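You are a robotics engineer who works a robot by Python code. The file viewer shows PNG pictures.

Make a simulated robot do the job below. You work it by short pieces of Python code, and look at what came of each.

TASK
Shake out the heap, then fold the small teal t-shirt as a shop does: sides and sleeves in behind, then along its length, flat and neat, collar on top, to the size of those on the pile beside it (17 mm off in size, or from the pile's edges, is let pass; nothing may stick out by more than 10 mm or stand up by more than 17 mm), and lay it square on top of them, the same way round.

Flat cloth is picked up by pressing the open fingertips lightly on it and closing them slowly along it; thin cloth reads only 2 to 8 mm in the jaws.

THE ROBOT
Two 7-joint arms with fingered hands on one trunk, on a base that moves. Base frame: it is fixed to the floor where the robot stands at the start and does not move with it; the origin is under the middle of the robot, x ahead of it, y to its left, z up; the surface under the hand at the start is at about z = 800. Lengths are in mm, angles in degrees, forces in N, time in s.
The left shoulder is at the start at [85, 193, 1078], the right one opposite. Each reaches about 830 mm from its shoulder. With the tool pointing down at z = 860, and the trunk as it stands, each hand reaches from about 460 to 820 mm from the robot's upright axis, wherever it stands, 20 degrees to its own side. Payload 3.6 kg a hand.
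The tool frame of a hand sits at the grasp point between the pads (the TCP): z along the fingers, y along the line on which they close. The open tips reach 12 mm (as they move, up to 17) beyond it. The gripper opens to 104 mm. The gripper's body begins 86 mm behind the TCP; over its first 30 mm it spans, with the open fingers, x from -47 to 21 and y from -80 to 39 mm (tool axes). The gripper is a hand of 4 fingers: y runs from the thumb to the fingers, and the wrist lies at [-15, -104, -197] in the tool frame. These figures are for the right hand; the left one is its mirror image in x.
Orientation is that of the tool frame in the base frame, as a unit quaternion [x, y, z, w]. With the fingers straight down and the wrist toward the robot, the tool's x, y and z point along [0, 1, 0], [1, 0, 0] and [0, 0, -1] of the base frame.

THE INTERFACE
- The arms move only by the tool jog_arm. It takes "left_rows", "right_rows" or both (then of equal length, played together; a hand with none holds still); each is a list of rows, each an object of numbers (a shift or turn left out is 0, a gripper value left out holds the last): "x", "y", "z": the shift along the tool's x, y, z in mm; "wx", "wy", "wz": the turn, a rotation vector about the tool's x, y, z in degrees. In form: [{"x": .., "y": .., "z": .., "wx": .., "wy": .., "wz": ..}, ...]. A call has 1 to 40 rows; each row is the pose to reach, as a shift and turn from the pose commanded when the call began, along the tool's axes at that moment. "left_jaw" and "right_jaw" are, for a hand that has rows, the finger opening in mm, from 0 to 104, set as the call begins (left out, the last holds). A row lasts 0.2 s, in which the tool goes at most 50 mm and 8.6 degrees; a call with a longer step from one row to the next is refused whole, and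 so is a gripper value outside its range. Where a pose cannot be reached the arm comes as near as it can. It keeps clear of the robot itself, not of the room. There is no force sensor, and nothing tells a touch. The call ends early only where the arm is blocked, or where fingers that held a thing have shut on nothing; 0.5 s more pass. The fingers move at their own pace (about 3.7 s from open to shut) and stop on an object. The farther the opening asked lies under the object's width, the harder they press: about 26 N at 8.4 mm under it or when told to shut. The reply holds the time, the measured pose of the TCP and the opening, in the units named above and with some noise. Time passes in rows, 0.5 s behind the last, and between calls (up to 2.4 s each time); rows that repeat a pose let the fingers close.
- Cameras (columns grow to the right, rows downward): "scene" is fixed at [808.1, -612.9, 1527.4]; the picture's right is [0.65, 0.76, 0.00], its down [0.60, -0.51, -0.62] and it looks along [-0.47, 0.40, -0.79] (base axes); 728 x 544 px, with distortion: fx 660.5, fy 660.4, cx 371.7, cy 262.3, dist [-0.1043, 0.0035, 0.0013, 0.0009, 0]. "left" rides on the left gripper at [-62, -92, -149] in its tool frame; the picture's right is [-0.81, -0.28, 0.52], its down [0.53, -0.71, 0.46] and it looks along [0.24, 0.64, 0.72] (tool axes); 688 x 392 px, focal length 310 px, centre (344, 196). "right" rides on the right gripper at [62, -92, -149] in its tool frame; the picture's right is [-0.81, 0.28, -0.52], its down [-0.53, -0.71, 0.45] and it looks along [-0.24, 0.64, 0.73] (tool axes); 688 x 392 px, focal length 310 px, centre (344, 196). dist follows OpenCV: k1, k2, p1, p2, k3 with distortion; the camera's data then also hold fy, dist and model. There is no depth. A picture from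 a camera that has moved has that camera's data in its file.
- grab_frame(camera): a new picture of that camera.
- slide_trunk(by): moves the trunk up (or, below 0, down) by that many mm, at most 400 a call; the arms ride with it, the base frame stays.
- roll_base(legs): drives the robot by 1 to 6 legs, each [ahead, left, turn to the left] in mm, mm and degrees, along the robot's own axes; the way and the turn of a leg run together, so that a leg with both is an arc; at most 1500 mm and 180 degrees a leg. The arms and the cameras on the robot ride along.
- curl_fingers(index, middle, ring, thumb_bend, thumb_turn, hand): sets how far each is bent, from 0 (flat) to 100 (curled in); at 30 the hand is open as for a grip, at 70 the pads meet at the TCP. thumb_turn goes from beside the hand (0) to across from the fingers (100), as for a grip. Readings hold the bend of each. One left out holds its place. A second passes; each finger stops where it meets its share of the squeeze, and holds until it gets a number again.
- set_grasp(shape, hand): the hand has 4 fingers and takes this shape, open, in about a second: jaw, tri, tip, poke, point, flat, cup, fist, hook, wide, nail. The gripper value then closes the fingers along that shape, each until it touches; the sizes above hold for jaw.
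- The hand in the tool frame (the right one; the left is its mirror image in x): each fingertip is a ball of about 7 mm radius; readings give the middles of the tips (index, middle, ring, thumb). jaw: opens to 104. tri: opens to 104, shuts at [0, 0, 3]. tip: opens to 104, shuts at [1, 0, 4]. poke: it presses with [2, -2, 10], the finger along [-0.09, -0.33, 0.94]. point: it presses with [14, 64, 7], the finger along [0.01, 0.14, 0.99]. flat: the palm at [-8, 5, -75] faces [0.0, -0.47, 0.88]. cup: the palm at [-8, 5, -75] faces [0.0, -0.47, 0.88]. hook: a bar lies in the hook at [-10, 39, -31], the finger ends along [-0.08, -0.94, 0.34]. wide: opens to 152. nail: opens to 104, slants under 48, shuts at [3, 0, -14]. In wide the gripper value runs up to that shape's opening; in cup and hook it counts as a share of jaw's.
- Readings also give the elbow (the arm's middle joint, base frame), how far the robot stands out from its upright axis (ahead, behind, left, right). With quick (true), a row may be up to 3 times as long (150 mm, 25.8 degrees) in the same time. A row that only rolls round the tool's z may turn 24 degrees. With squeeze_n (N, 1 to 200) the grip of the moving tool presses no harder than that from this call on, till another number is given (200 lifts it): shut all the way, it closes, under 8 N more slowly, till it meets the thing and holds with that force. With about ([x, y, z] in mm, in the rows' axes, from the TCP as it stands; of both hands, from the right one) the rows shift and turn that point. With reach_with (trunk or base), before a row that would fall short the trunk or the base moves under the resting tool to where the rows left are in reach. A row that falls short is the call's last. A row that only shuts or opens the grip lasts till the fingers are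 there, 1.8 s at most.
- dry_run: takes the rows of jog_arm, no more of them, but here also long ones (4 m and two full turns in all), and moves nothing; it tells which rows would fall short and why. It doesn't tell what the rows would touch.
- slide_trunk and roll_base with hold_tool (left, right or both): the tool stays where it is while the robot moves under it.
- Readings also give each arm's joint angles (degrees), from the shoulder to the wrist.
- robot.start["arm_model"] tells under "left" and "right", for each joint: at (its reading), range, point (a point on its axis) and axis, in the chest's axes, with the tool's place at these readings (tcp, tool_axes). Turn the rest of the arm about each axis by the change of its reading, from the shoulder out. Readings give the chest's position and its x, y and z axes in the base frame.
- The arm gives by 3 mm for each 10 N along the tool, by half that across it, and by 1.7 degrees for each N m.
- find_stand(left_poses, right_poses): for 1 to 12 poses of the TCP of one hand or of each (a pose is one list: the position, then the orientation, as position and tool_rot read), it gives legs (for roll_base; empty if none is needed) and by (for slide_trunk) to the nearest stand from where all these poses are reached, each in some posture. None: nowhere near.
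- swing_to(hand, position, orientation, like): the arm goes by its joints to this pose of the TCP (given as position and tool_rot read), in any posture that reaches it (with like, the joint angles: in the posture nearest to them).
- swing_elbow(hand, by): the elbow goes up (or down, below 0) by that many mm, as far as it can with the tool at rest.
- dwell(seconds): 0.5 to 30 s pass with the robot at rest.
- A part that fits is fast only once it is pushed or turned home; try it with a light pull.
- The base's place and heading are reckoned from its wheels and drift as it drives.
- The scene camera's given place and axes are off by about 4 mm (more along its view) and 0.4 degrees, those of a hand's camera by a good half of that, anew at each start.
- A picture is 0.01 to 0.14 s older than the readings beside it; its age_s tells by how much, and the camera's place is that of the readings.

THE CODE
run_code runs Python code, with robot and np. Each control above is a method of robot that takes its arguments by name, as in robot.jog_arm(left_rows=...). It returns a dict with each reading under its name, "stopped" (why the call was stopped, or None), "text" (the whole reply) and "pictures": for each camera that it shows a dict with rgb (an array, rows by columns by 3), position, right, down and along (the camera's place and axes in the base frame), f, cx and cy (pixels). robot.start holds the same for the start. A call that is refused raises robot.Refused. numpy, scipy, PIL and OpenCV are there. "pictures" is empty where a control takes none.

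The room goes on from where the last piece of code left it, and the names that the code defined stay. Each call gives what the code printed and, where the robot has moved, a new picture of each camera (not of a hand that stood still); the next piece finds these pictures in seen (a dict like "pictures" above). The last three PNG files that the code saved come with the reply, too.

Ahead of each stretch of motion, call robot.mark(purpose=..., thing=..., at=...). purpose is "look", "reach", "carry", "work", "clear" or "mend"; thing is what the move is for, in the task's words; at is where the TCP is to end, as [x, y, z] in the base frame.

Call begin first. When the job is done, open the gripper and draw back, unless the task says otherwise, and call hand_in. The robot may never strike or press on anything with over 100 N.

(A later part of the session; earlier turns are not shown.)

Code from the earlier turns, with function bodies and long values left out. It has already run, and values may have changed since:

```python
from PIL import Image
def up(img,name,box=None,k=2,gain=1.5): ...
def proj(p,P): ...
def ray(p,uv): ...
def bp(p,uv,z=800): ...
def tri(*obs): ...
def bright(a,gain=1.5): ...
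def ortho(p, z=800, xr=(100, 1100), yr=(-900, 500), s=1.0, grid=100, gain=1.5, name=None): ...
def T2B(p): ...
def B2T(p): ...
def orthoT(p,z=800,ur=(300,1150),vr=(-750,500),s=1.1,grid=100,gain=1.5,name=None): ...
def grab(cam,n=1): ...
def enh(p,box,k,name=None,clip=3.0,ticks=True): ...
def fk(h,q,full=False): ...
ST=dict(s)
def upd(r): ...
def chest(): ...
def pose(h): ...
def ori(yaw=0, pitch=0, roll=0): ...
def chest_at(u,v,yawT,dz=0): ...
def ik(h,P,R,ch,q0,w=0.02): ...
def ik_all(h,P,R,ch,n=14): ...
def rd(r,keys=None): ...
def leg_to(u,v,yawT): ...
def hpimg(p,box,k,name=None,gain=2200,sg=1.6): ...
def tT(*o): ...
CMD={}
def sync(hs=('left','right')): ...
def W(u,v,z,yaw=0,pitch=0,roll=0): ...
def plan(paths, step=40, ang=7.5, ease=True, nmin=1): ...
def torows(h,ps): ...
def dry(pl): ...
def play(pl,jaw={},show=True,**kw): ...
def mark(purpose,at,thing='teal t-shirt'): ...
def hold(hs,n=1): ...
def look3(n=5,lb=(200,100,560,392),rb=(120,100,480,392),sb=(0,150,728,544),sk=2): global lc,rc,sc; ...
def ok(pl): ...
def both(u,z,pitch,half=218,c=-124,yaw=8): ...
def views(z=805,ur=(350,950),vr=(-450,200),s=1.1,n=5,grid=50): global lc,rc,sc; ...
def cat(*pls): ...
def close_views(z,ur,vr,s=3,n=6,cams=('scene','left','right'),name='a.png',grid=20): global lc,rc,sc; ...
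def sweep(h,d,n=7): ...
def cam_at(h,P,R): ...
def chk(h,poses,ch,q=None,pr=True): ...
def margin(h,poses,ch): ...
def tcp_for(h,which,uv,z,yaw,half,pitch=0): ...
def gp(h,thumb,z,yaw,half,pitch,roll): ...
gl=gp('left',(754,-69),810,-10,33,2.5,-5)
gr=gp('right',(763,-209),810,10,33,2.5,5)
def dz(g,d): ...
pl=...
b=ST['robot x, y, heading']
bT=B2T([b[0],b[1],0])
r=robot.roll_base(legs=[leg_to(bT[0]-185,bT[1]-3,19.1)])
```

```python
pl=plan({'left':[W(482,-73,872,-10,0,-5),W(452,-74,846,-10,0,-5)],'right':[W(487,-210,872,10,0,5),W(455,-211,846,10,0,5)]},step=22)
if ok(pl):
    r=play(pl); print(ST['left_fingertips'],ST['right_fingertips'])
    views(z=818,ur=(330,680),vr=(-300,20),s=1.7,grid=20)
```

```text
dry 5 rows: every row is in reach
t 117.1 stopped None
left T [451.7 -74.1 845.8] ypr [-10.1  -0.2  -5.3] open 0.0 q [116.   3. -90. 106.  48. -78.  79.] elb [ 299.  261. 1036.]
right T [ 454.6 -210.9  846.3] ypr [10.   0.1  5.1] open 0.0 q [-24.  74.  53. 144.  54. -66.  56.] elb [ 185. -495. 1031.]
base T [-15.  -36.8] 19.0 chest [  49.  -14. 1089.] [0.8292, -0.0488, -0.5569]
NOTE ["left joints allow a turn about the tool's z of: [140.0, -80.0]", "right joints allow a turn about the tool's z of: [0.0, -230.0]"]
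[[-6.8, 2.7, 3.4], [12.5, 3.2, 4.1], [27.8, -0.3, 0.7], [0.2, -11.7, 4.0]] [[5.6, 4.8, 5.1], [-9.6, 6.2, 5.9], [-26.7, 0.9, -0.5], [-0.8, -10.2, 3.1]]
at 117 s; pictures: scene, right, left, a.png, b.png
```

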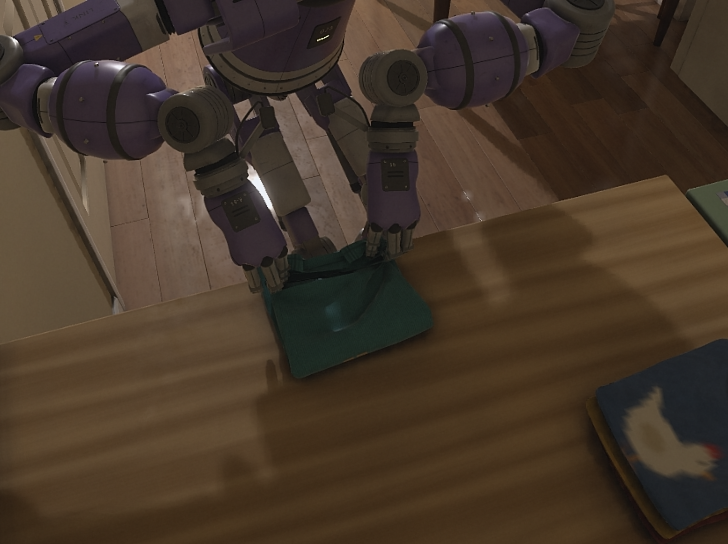

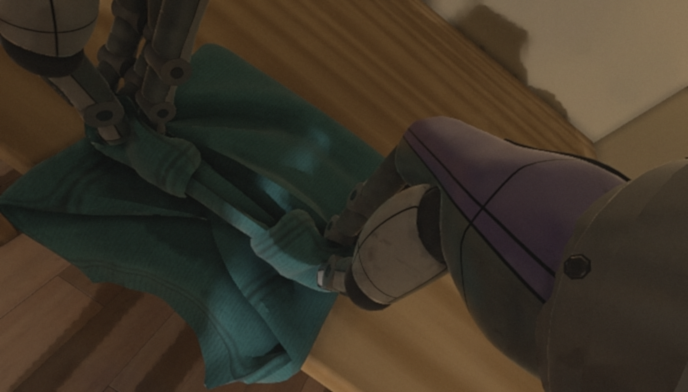

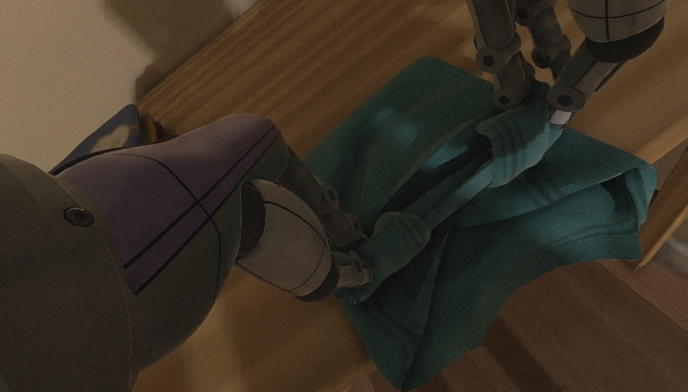

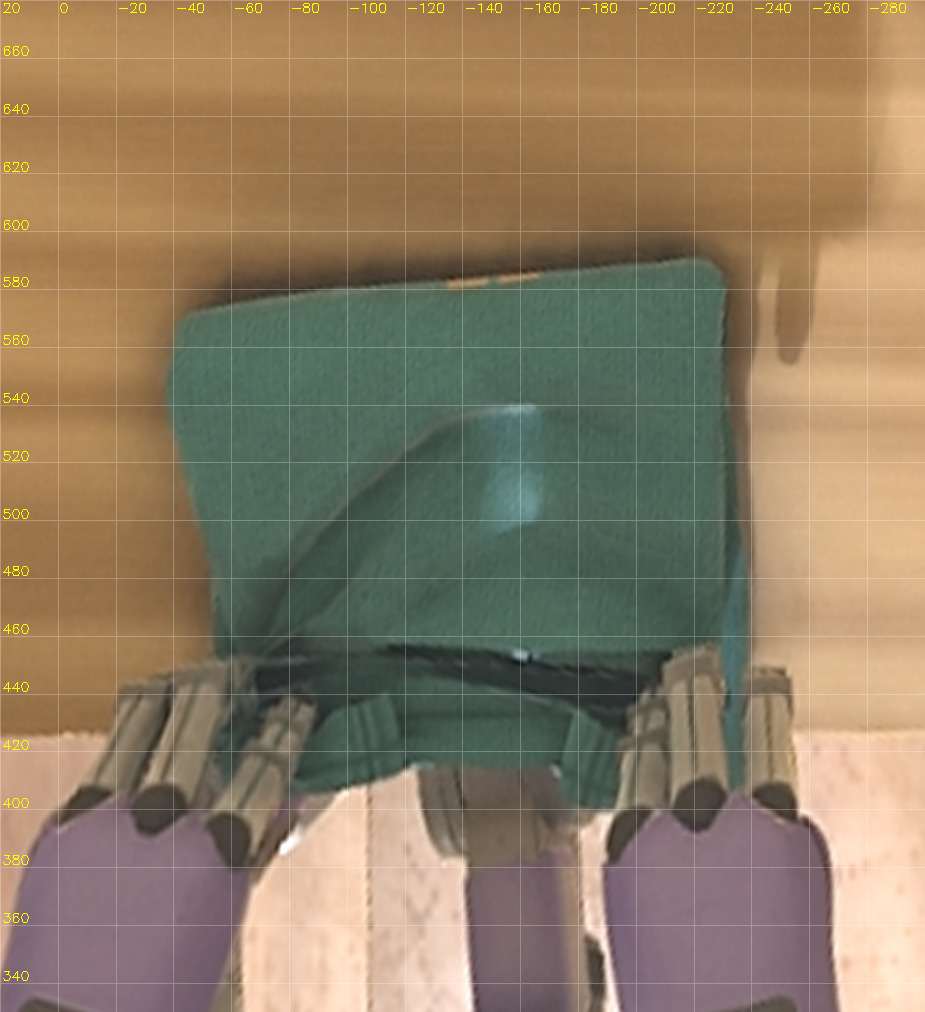

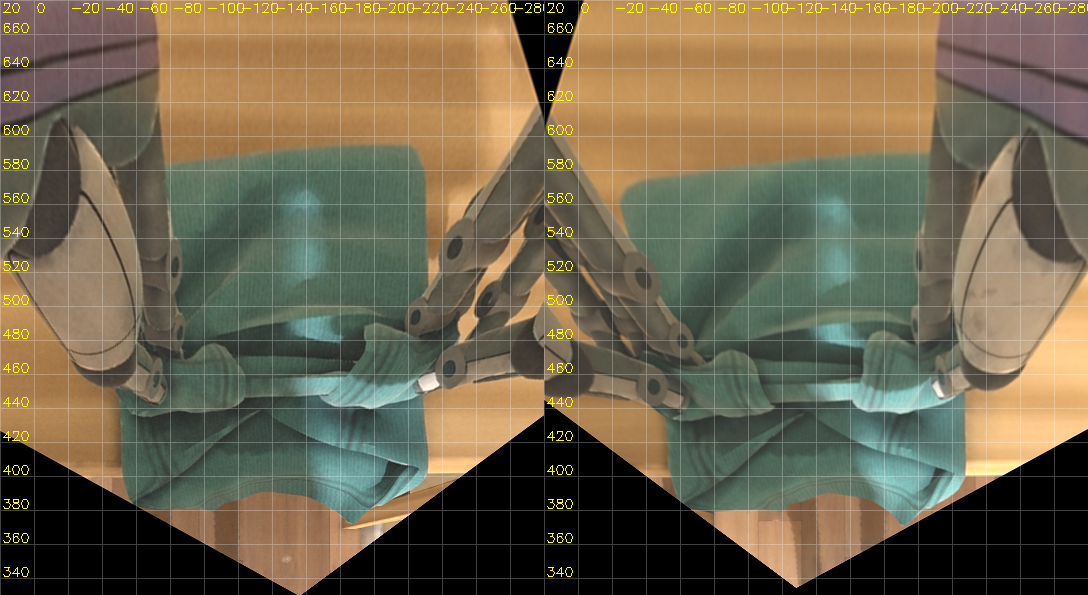

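```python
lc=grab('left',10); rc=grab('right',10); sc=grab('scene',10)
enh(lc,(300,30,688,392),3,'a.png',clip=3); enh(rc,(0,30,388,392),3,'b.png',clip=3); enh(sc,(240,220,450,390),5,'c.png',clip=3)
print('neck R',tT((lc,(639,260)),(rc,(206,388))))
print('neck L',tT((lc,(482,345)),(rc,(88,280))))
print('corner L',tT((lc,(402,391)),(rc,(0,208))))
print('corner R',tT((lc,(654,168)),(rc,(300,372))))
```

```text
neck R (array([ 372.4, -192.7,  804. ]), array([0.5, 0.5]))
neck L (array([ 384. , -105.4,  785.1]), array([0.8, 0.8]))
corner L (array([385.2, -55.1, 804.1]), array([0.8, 0.8]))
corner R (array([ 398.4, -227.4,  821.9]), array([0., 0.]))
at 119 s; pictures: a.png, b.png, c.png
```

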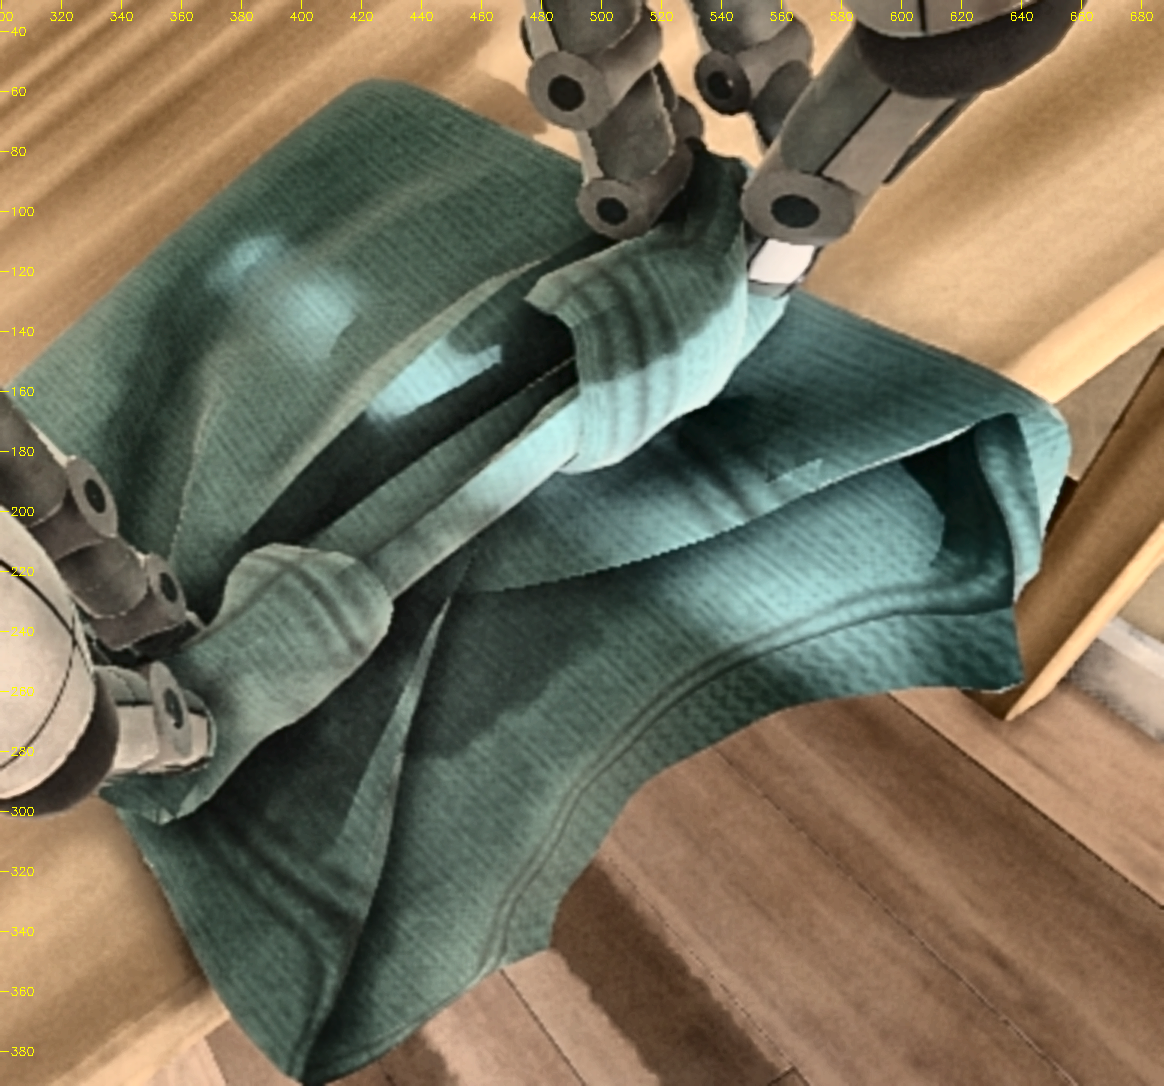

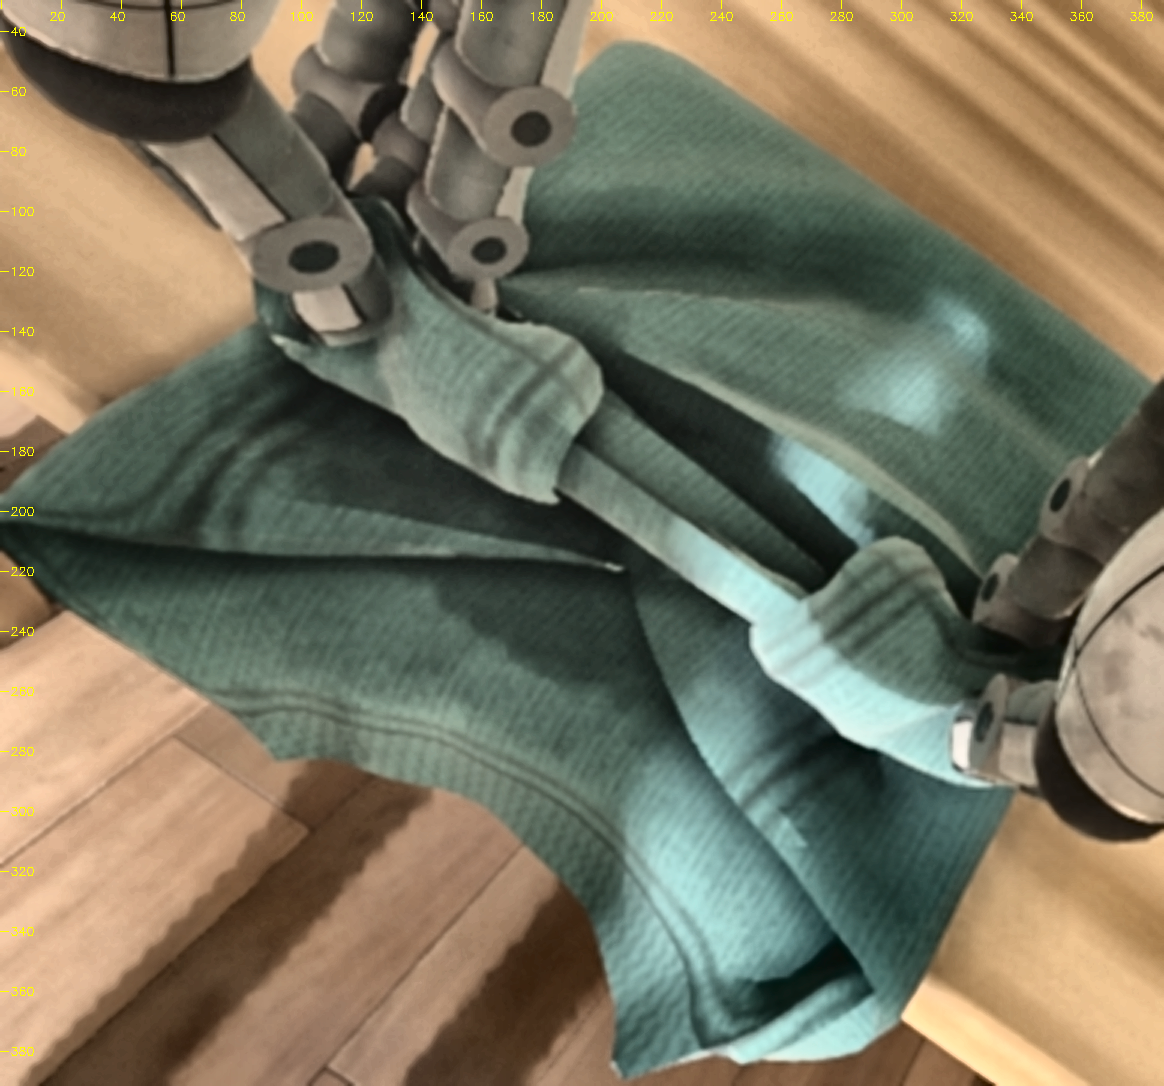

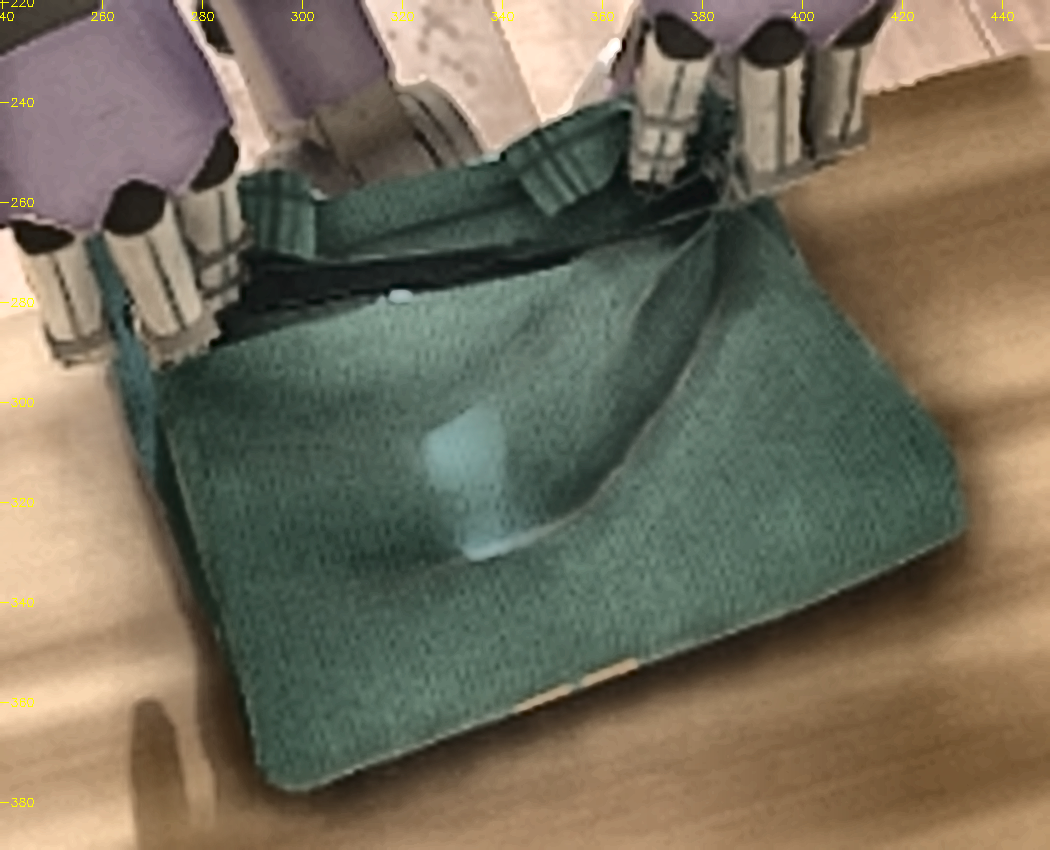

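```python
pl=plan({'left':[W(480,-73,890,-10,3,-5),W(560,-71,950,-10,8,-5),W(632,-70,958,-10,10,-5)],'right':[W(483,-211,890,10,3,5),W(566,-210,950,10,8,5),W(640,-209,958,10,10,5)]},step=32)
if ok(pl):
    mark('mend',pl['right'][-1][0],'teal t-shirt: reset the fold along its length')
    r=play(pl); print(ST['left_fingertips'],ST['right_fingertips'])
    views(z=812,ur=(330,720),vr=(-300,20),s=1.6,grid=20)
    Image.fromarray(np.hstack([enh(lc,(320,30,688,392),2,clip=3),enh(rc,(0,30,368,392),2,clip=3)])).save('c.png')
```

```text
dry 9 rows: every row is in reach
t 121.3 stopped None
left T [631.8 -70.3 957.6] ypr [-10.1   9.9  -5.1] open 0.0 q [130.  -8. -87.  64.  62. -58.  54.] elb [ 312.  202. 1110.]
right T [ 640.  -209.2  957.5] ypr [10.1  9.8  5. ] open 0.0 q [-18. 100.  58. 109.  70. -54.  46.] elb [ 294. -453. 1114.]
base T [-15.1 -36.7] 19.0 chest [  48.  -14. 1090.] [0.8292, -0.0488, -0.5568]
NOTE ["left joints allow a turn about the tool's z of: [60.0, -30.0]", "right joints allow a turn about the tool's z of: [160.0, -170.0]"]
[[-6.8, 3.7, 4.0], [12.5, 3.2, 4.1], [27.8, -0.3, 0.7], [0.2, -11.7, 4.0]] [[5.6, 4.8, 5.1], [-9.6, 6.2, 5.9], [-26.7, 0.9, -0.5], [-0.8, -10.2, 3.1]]
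at 122 s; pictures: scene, right, left, a.png, b.png, c.png
```

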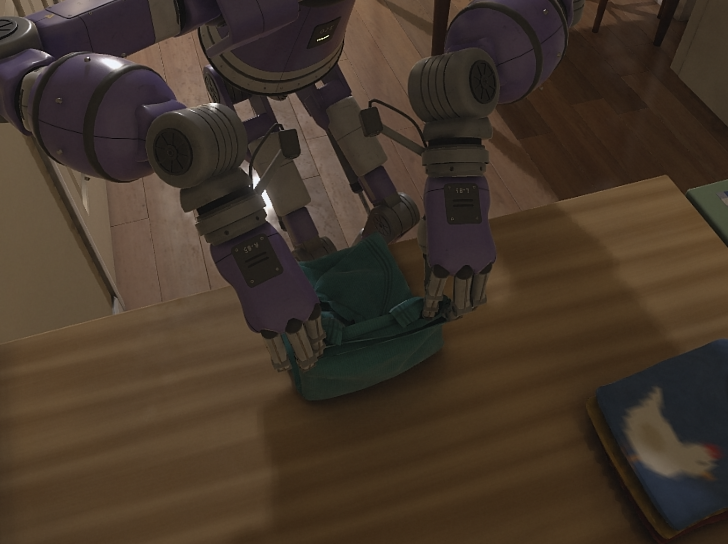

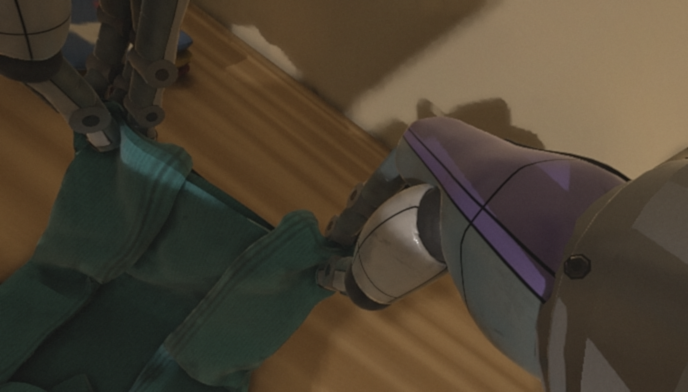

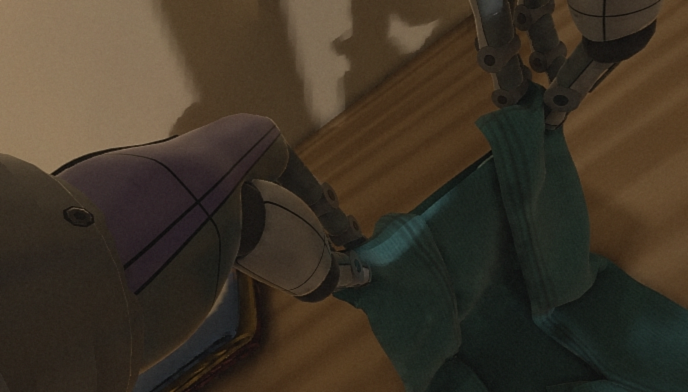

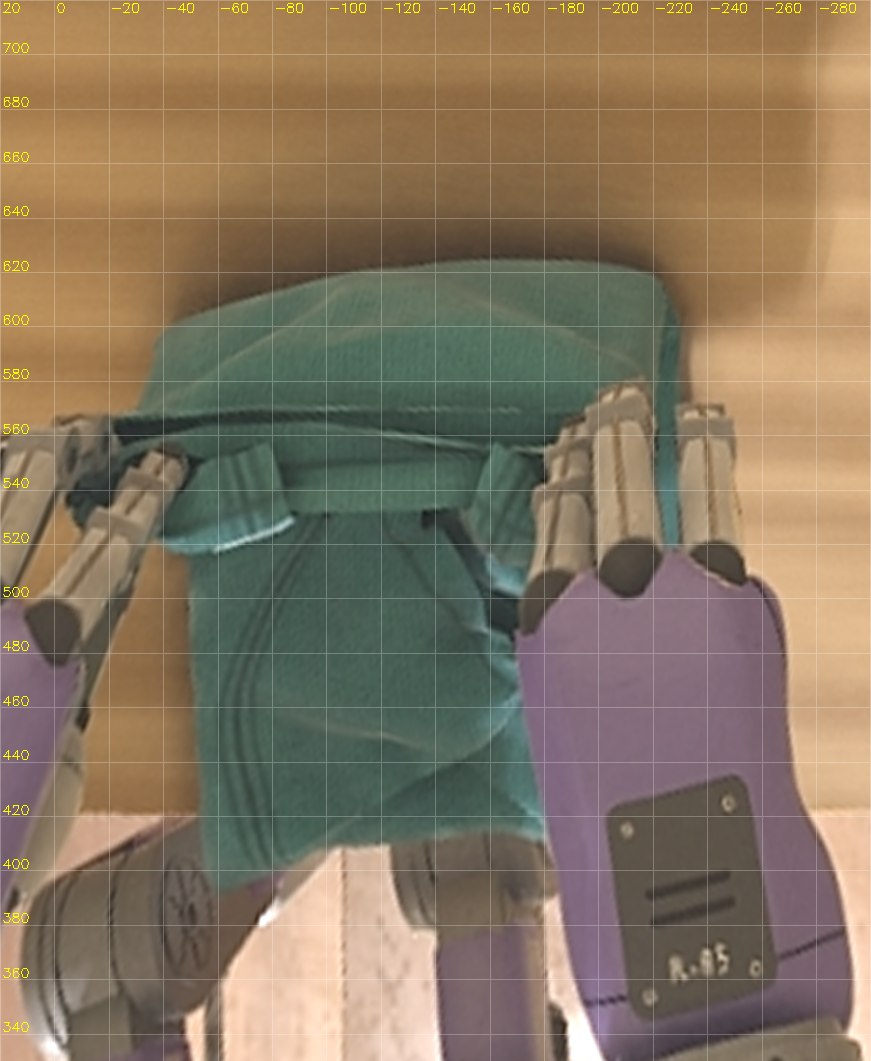

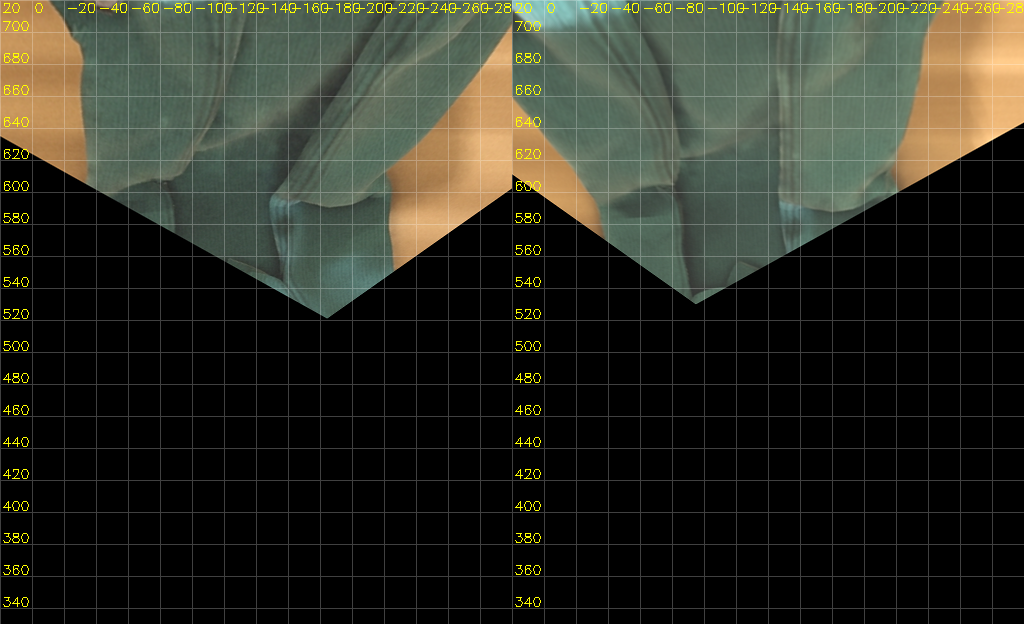

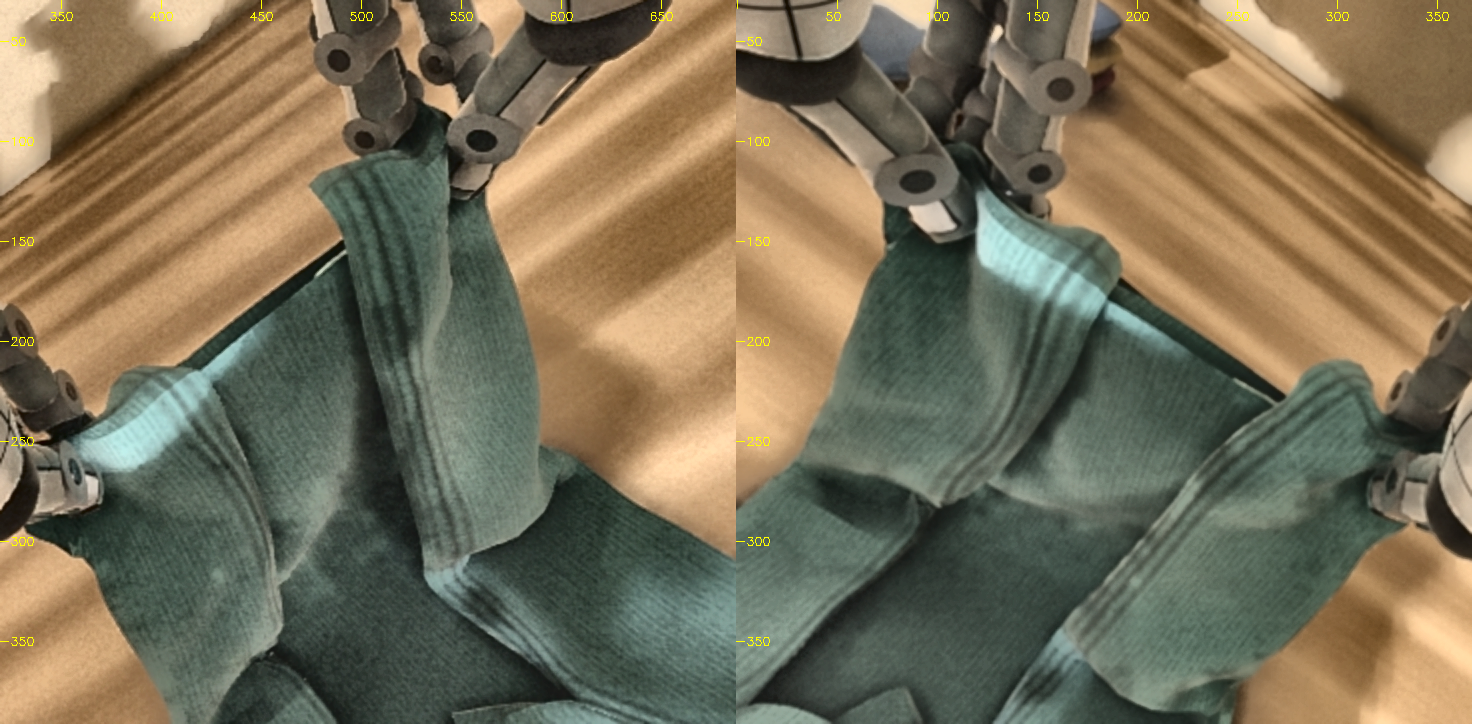

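```python
b=ST['robot x, y, heading']; bT=B2T([b[0],b[1],0])
mark('work',T2B([478,-211,852]),'teal t-shirt: fold along its length')
r=robot.roll_base(legs=[leg_to(bT[0]-78,bT[1],19.0)]); upd(r); sync()
print(B2T(CMD['left'][0]),B2T(CMD['right'][0]))
pl=plan({'left':[W(510,-72,922,-10,14,-5),W(484,-74,886,-10,16,-5),W(474,-75,856,-10,16,-5)],'right':[W(512,-211,924,10,14,5),W(484,-213,887,10,16,5),W(473,-214,856,10,16,5)]},step=24)
if ok(pl):
    r=play(pl); print(ST['left_fingertips'],ST['right_fingertips'])
    views(z=818,ur=(330,680),vr=(-300,20),s=1.7,grid=20)
    Image.fromarray(np.hstack([enh(lc,(320,30,688,392),2,clip=3),enh(rc,(0,30,368,392),2,clip=3)])).save('c.png')
```

```text
[554.45096207 -69.42428006 957.1       ] [ 562.82266808 -207.87410685  958.        ]
dry 7 rows: every row is in reach
t 125.0 stopped None
left T [473.6 -75.  856.4] ypr [-10.   15.9  -5.1] open 0.0 q [120.   1. -97.  94.  34. -62.  83.] elb [ 226.  252. 1051.]
right T [ 471.6 -213.8  856.4] ypr [10. 16.  5.] open 0.0 q [-23.  80.  46. 133.  36. -48.  64.] elb [ 136. -489. 1044.]
base T [-94.  -32.9] 19.0 chest [ -29.  -13. 1089.] [0.8291, -0.0488, -0.557]
NOTE ["left joints allow a turn about the tool's z of: [40.0, -70.0]", "right joints allow a turn about the tool's z of: [110.0, -30.0]"]
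[[-6.7, 4.0, 4.8], [12.7, 3.0, 4.8], [27.8, -0.3, 0.7], [0.2, -11.7, 4.0]] [[5.6, 4.8, 5.1], [-9.6, 6.2, 5.9], [-26.7, 0.9, -0.5], [-0.8, -10.2, 3.1]]
at 125 s; pictures: scene, right, left, a.png, b.png, c.png
```

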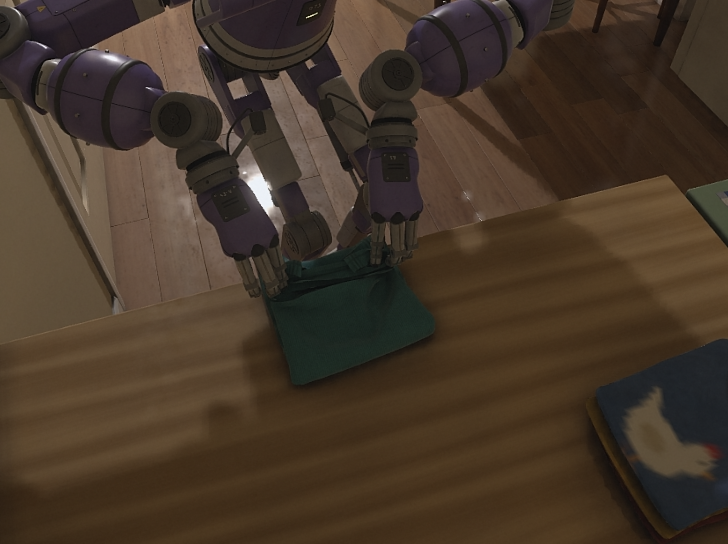

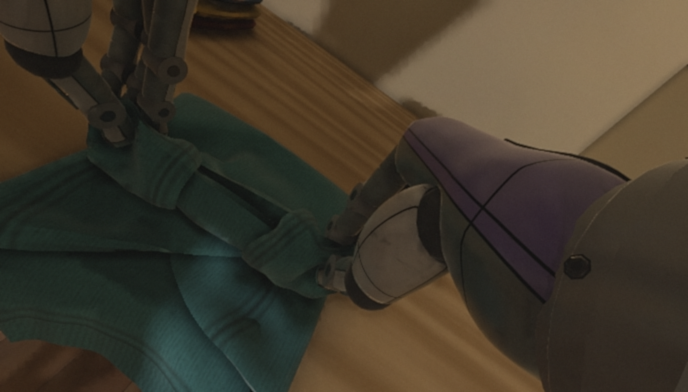

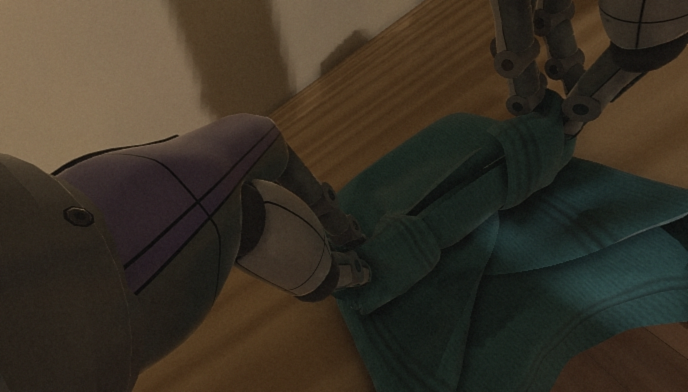

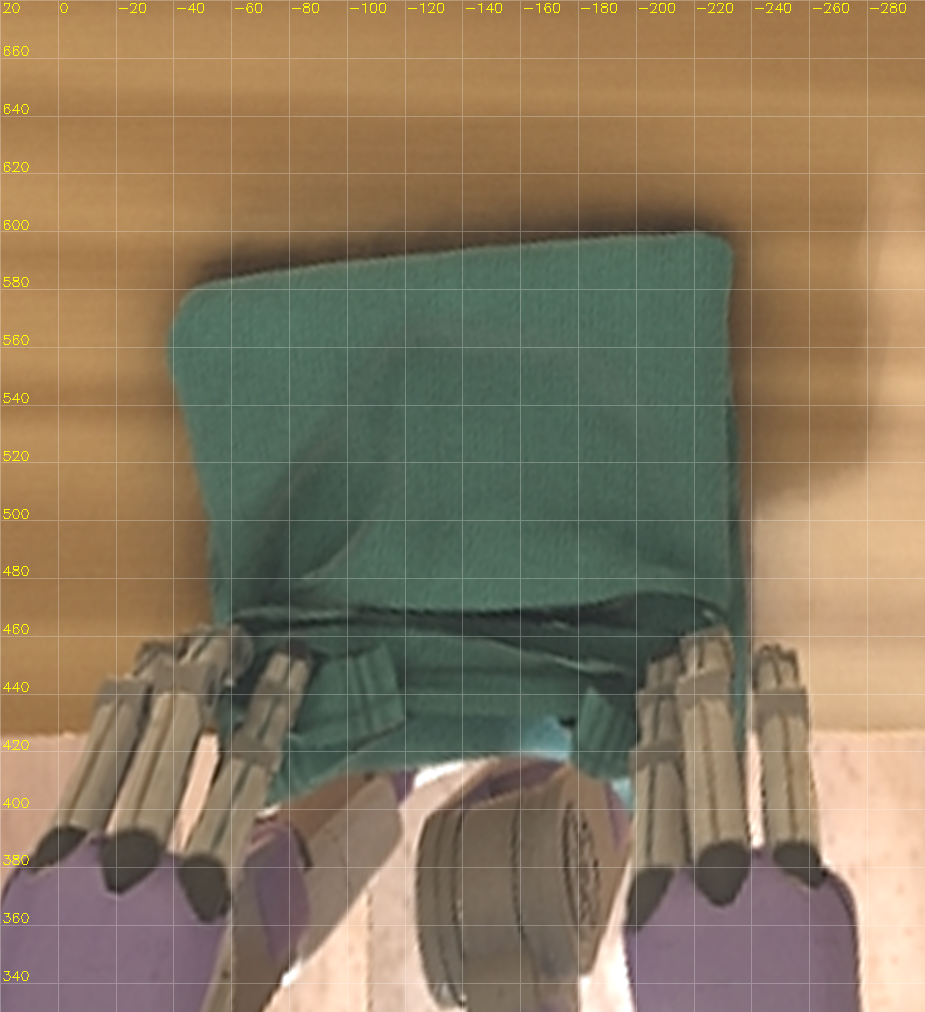

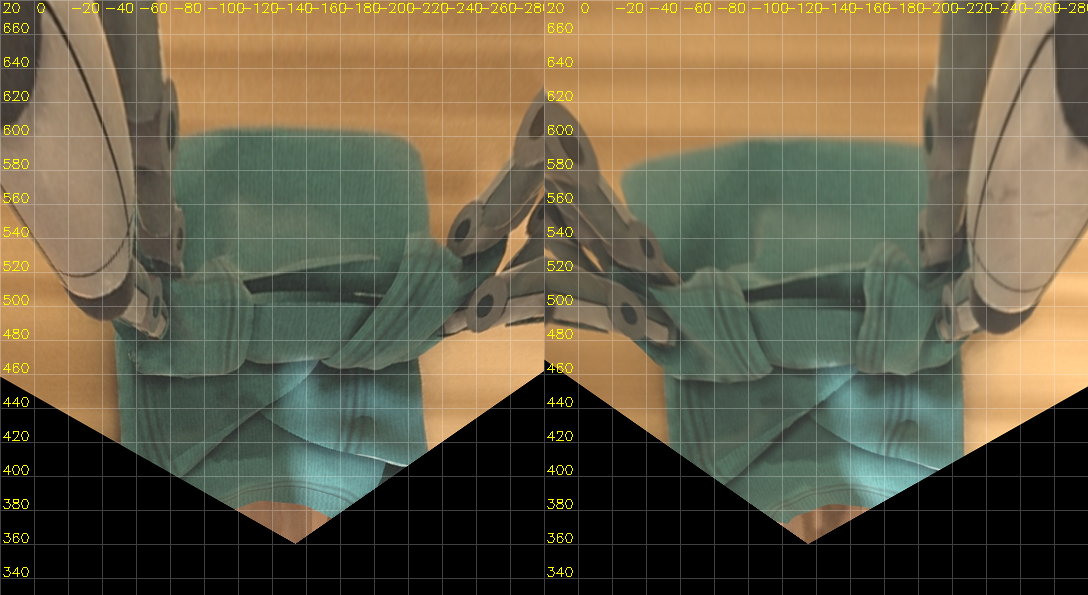

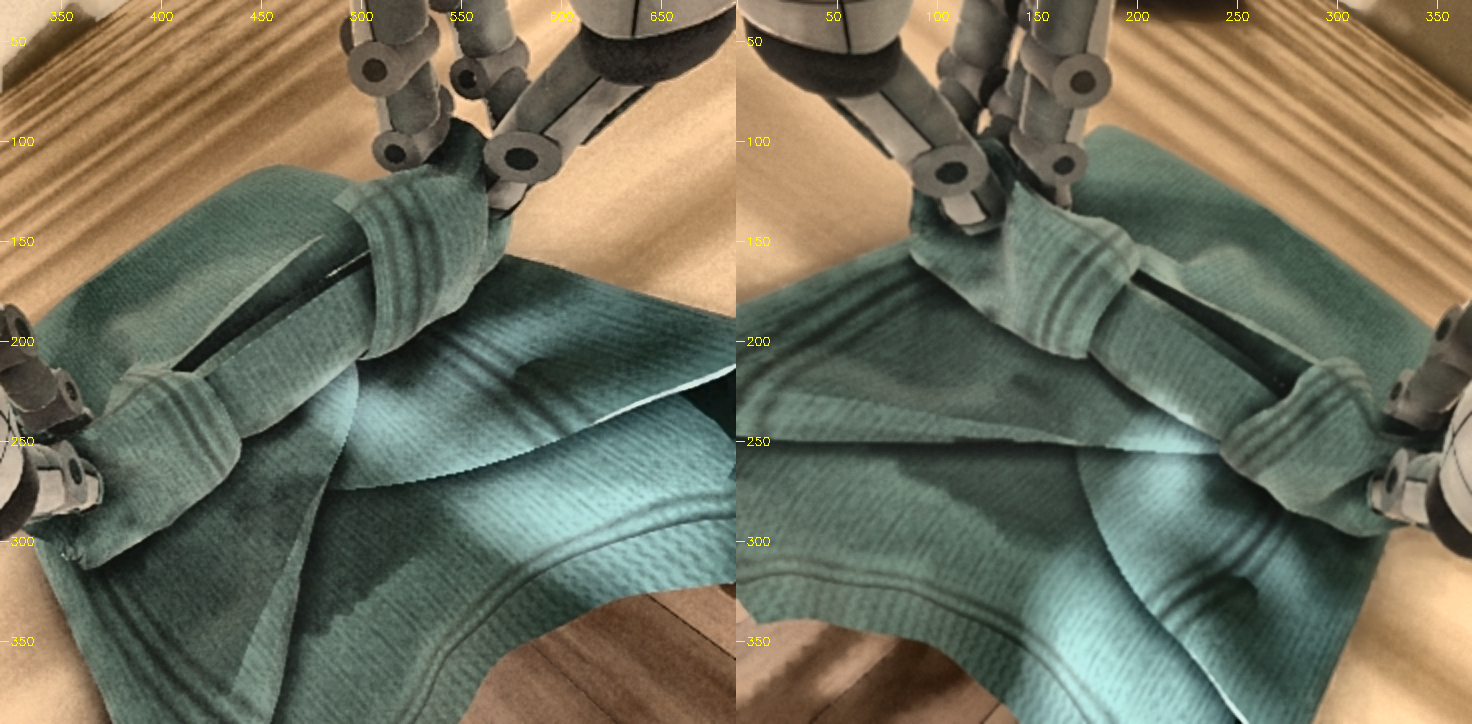

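```python
sc=grab('scene',4); lc=grab('left',4); rc=grab('right',4)
from PIL import Image
Image.fromarray(np.clip(sc['rgb'],0,255).astype(np.uint8)).resize((1456,1088),Image.BICUBIC).save('a.png')
im=np.vstack([np.clip(lc['rgb'],0,255).astype(np.uint8),np.clip(rc['rgb'],0,255).astype(np.uint8)])
Image.fromarray(im).resize((1376,1568),Image.BICUBIC).save('b.png')
import inspect
print(CMD)
```

```text
{'left': (array([ 409.69092851, -249.90866952,  856.        ]), Rotation.from_matrix(array([[ 0.55395084,  0.81169507,  0.18517446],
                            [ 0.82832329, -0.51495161, -0.22069293],
                            [-0.08377948,  0.27563736, -0.9576038 ]]))), 'right': (array([ 355.8162544 , -378.04734241,  856.        ]), Rotation.from_matrix(array([[ 0.19031283,  0.93886769,  0.28689455],
                            [ 0.97814213, -0.20628016,  0.02620052],
                            [ 0.08377948,  0.27563736, -0.9576038 ]])))}
at 125 s; pictures: a.png, b.png
```

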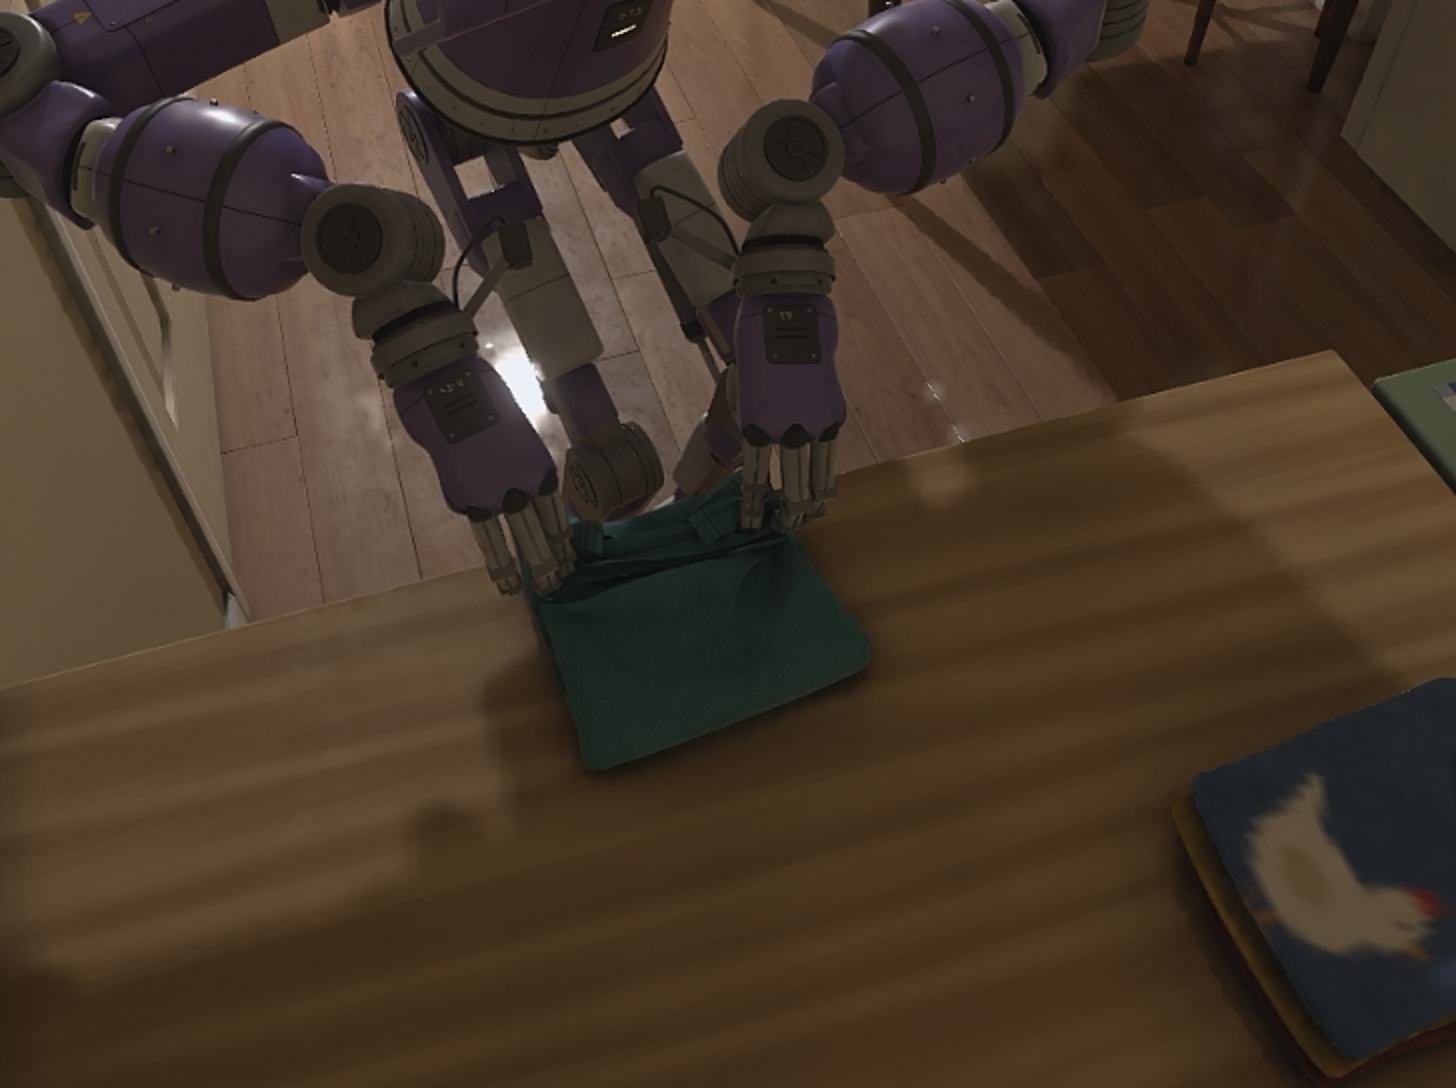

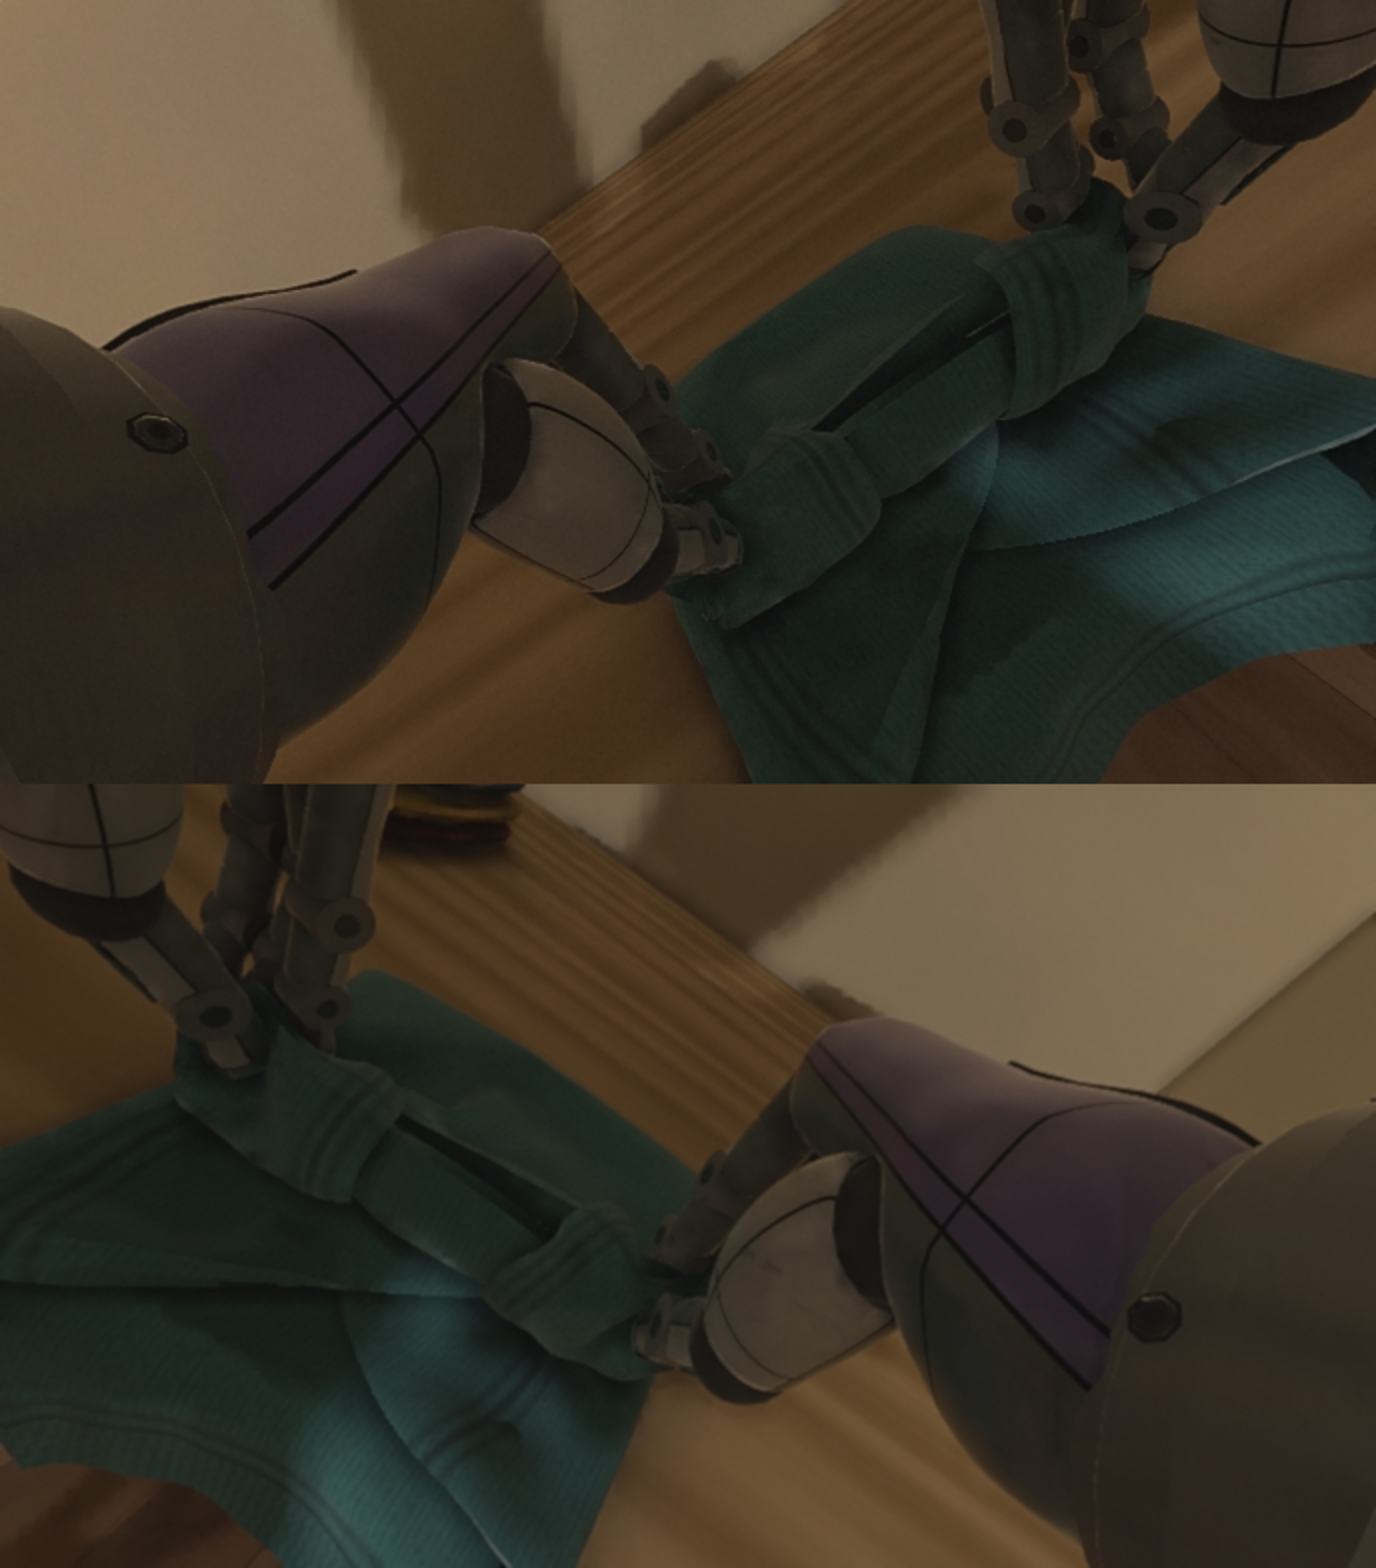

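```python
sc=grab('scene',10); lc=grab('left',8); rc=grab('right',8)
enh(sc,(240,220,460,400),6,'a.png',clip=2.5)
enh(lc,(300,70,640,392),4,'b.png',clip=2.5)
enh(rc,(40,60,380,392),4,'c.png',clip=2.5)
print(ST['left_fingertips'],ST['right_fingertips'])
print([ (h,[B2T(np.array(t)).round() for t in ST[h+'_fingertips']]) for h in ('left','right')] if not isinstance(ST['left_fingertips'],dict) else 0)
```

```text
[[-6.7, 4.0, 4.8], [12.7, 3.0, 4.8], [27.8, -0.3, 0.7], [0.2, -11.7, 4.0]] [[5.6, 4.8, 5.1], [-9.6, 6.2, 5.9], [-26.7, 0.9, -0.5], [-0.8, -10.2, 3.1]]
[('left', [array([-8.,  1.,  5.]), array([11.,  8.,  5.]), array([26., 10.,  1.]), array([  5., -11.,   4.])]), ('right', [array([3., 7., 5.]), array([-11.,   2.,   6.]), array([-25.,  -9.,  -0.]), array([  3., -10.,   3.])])]
at 125 s; pictures: a.png, b.png, c.png
```

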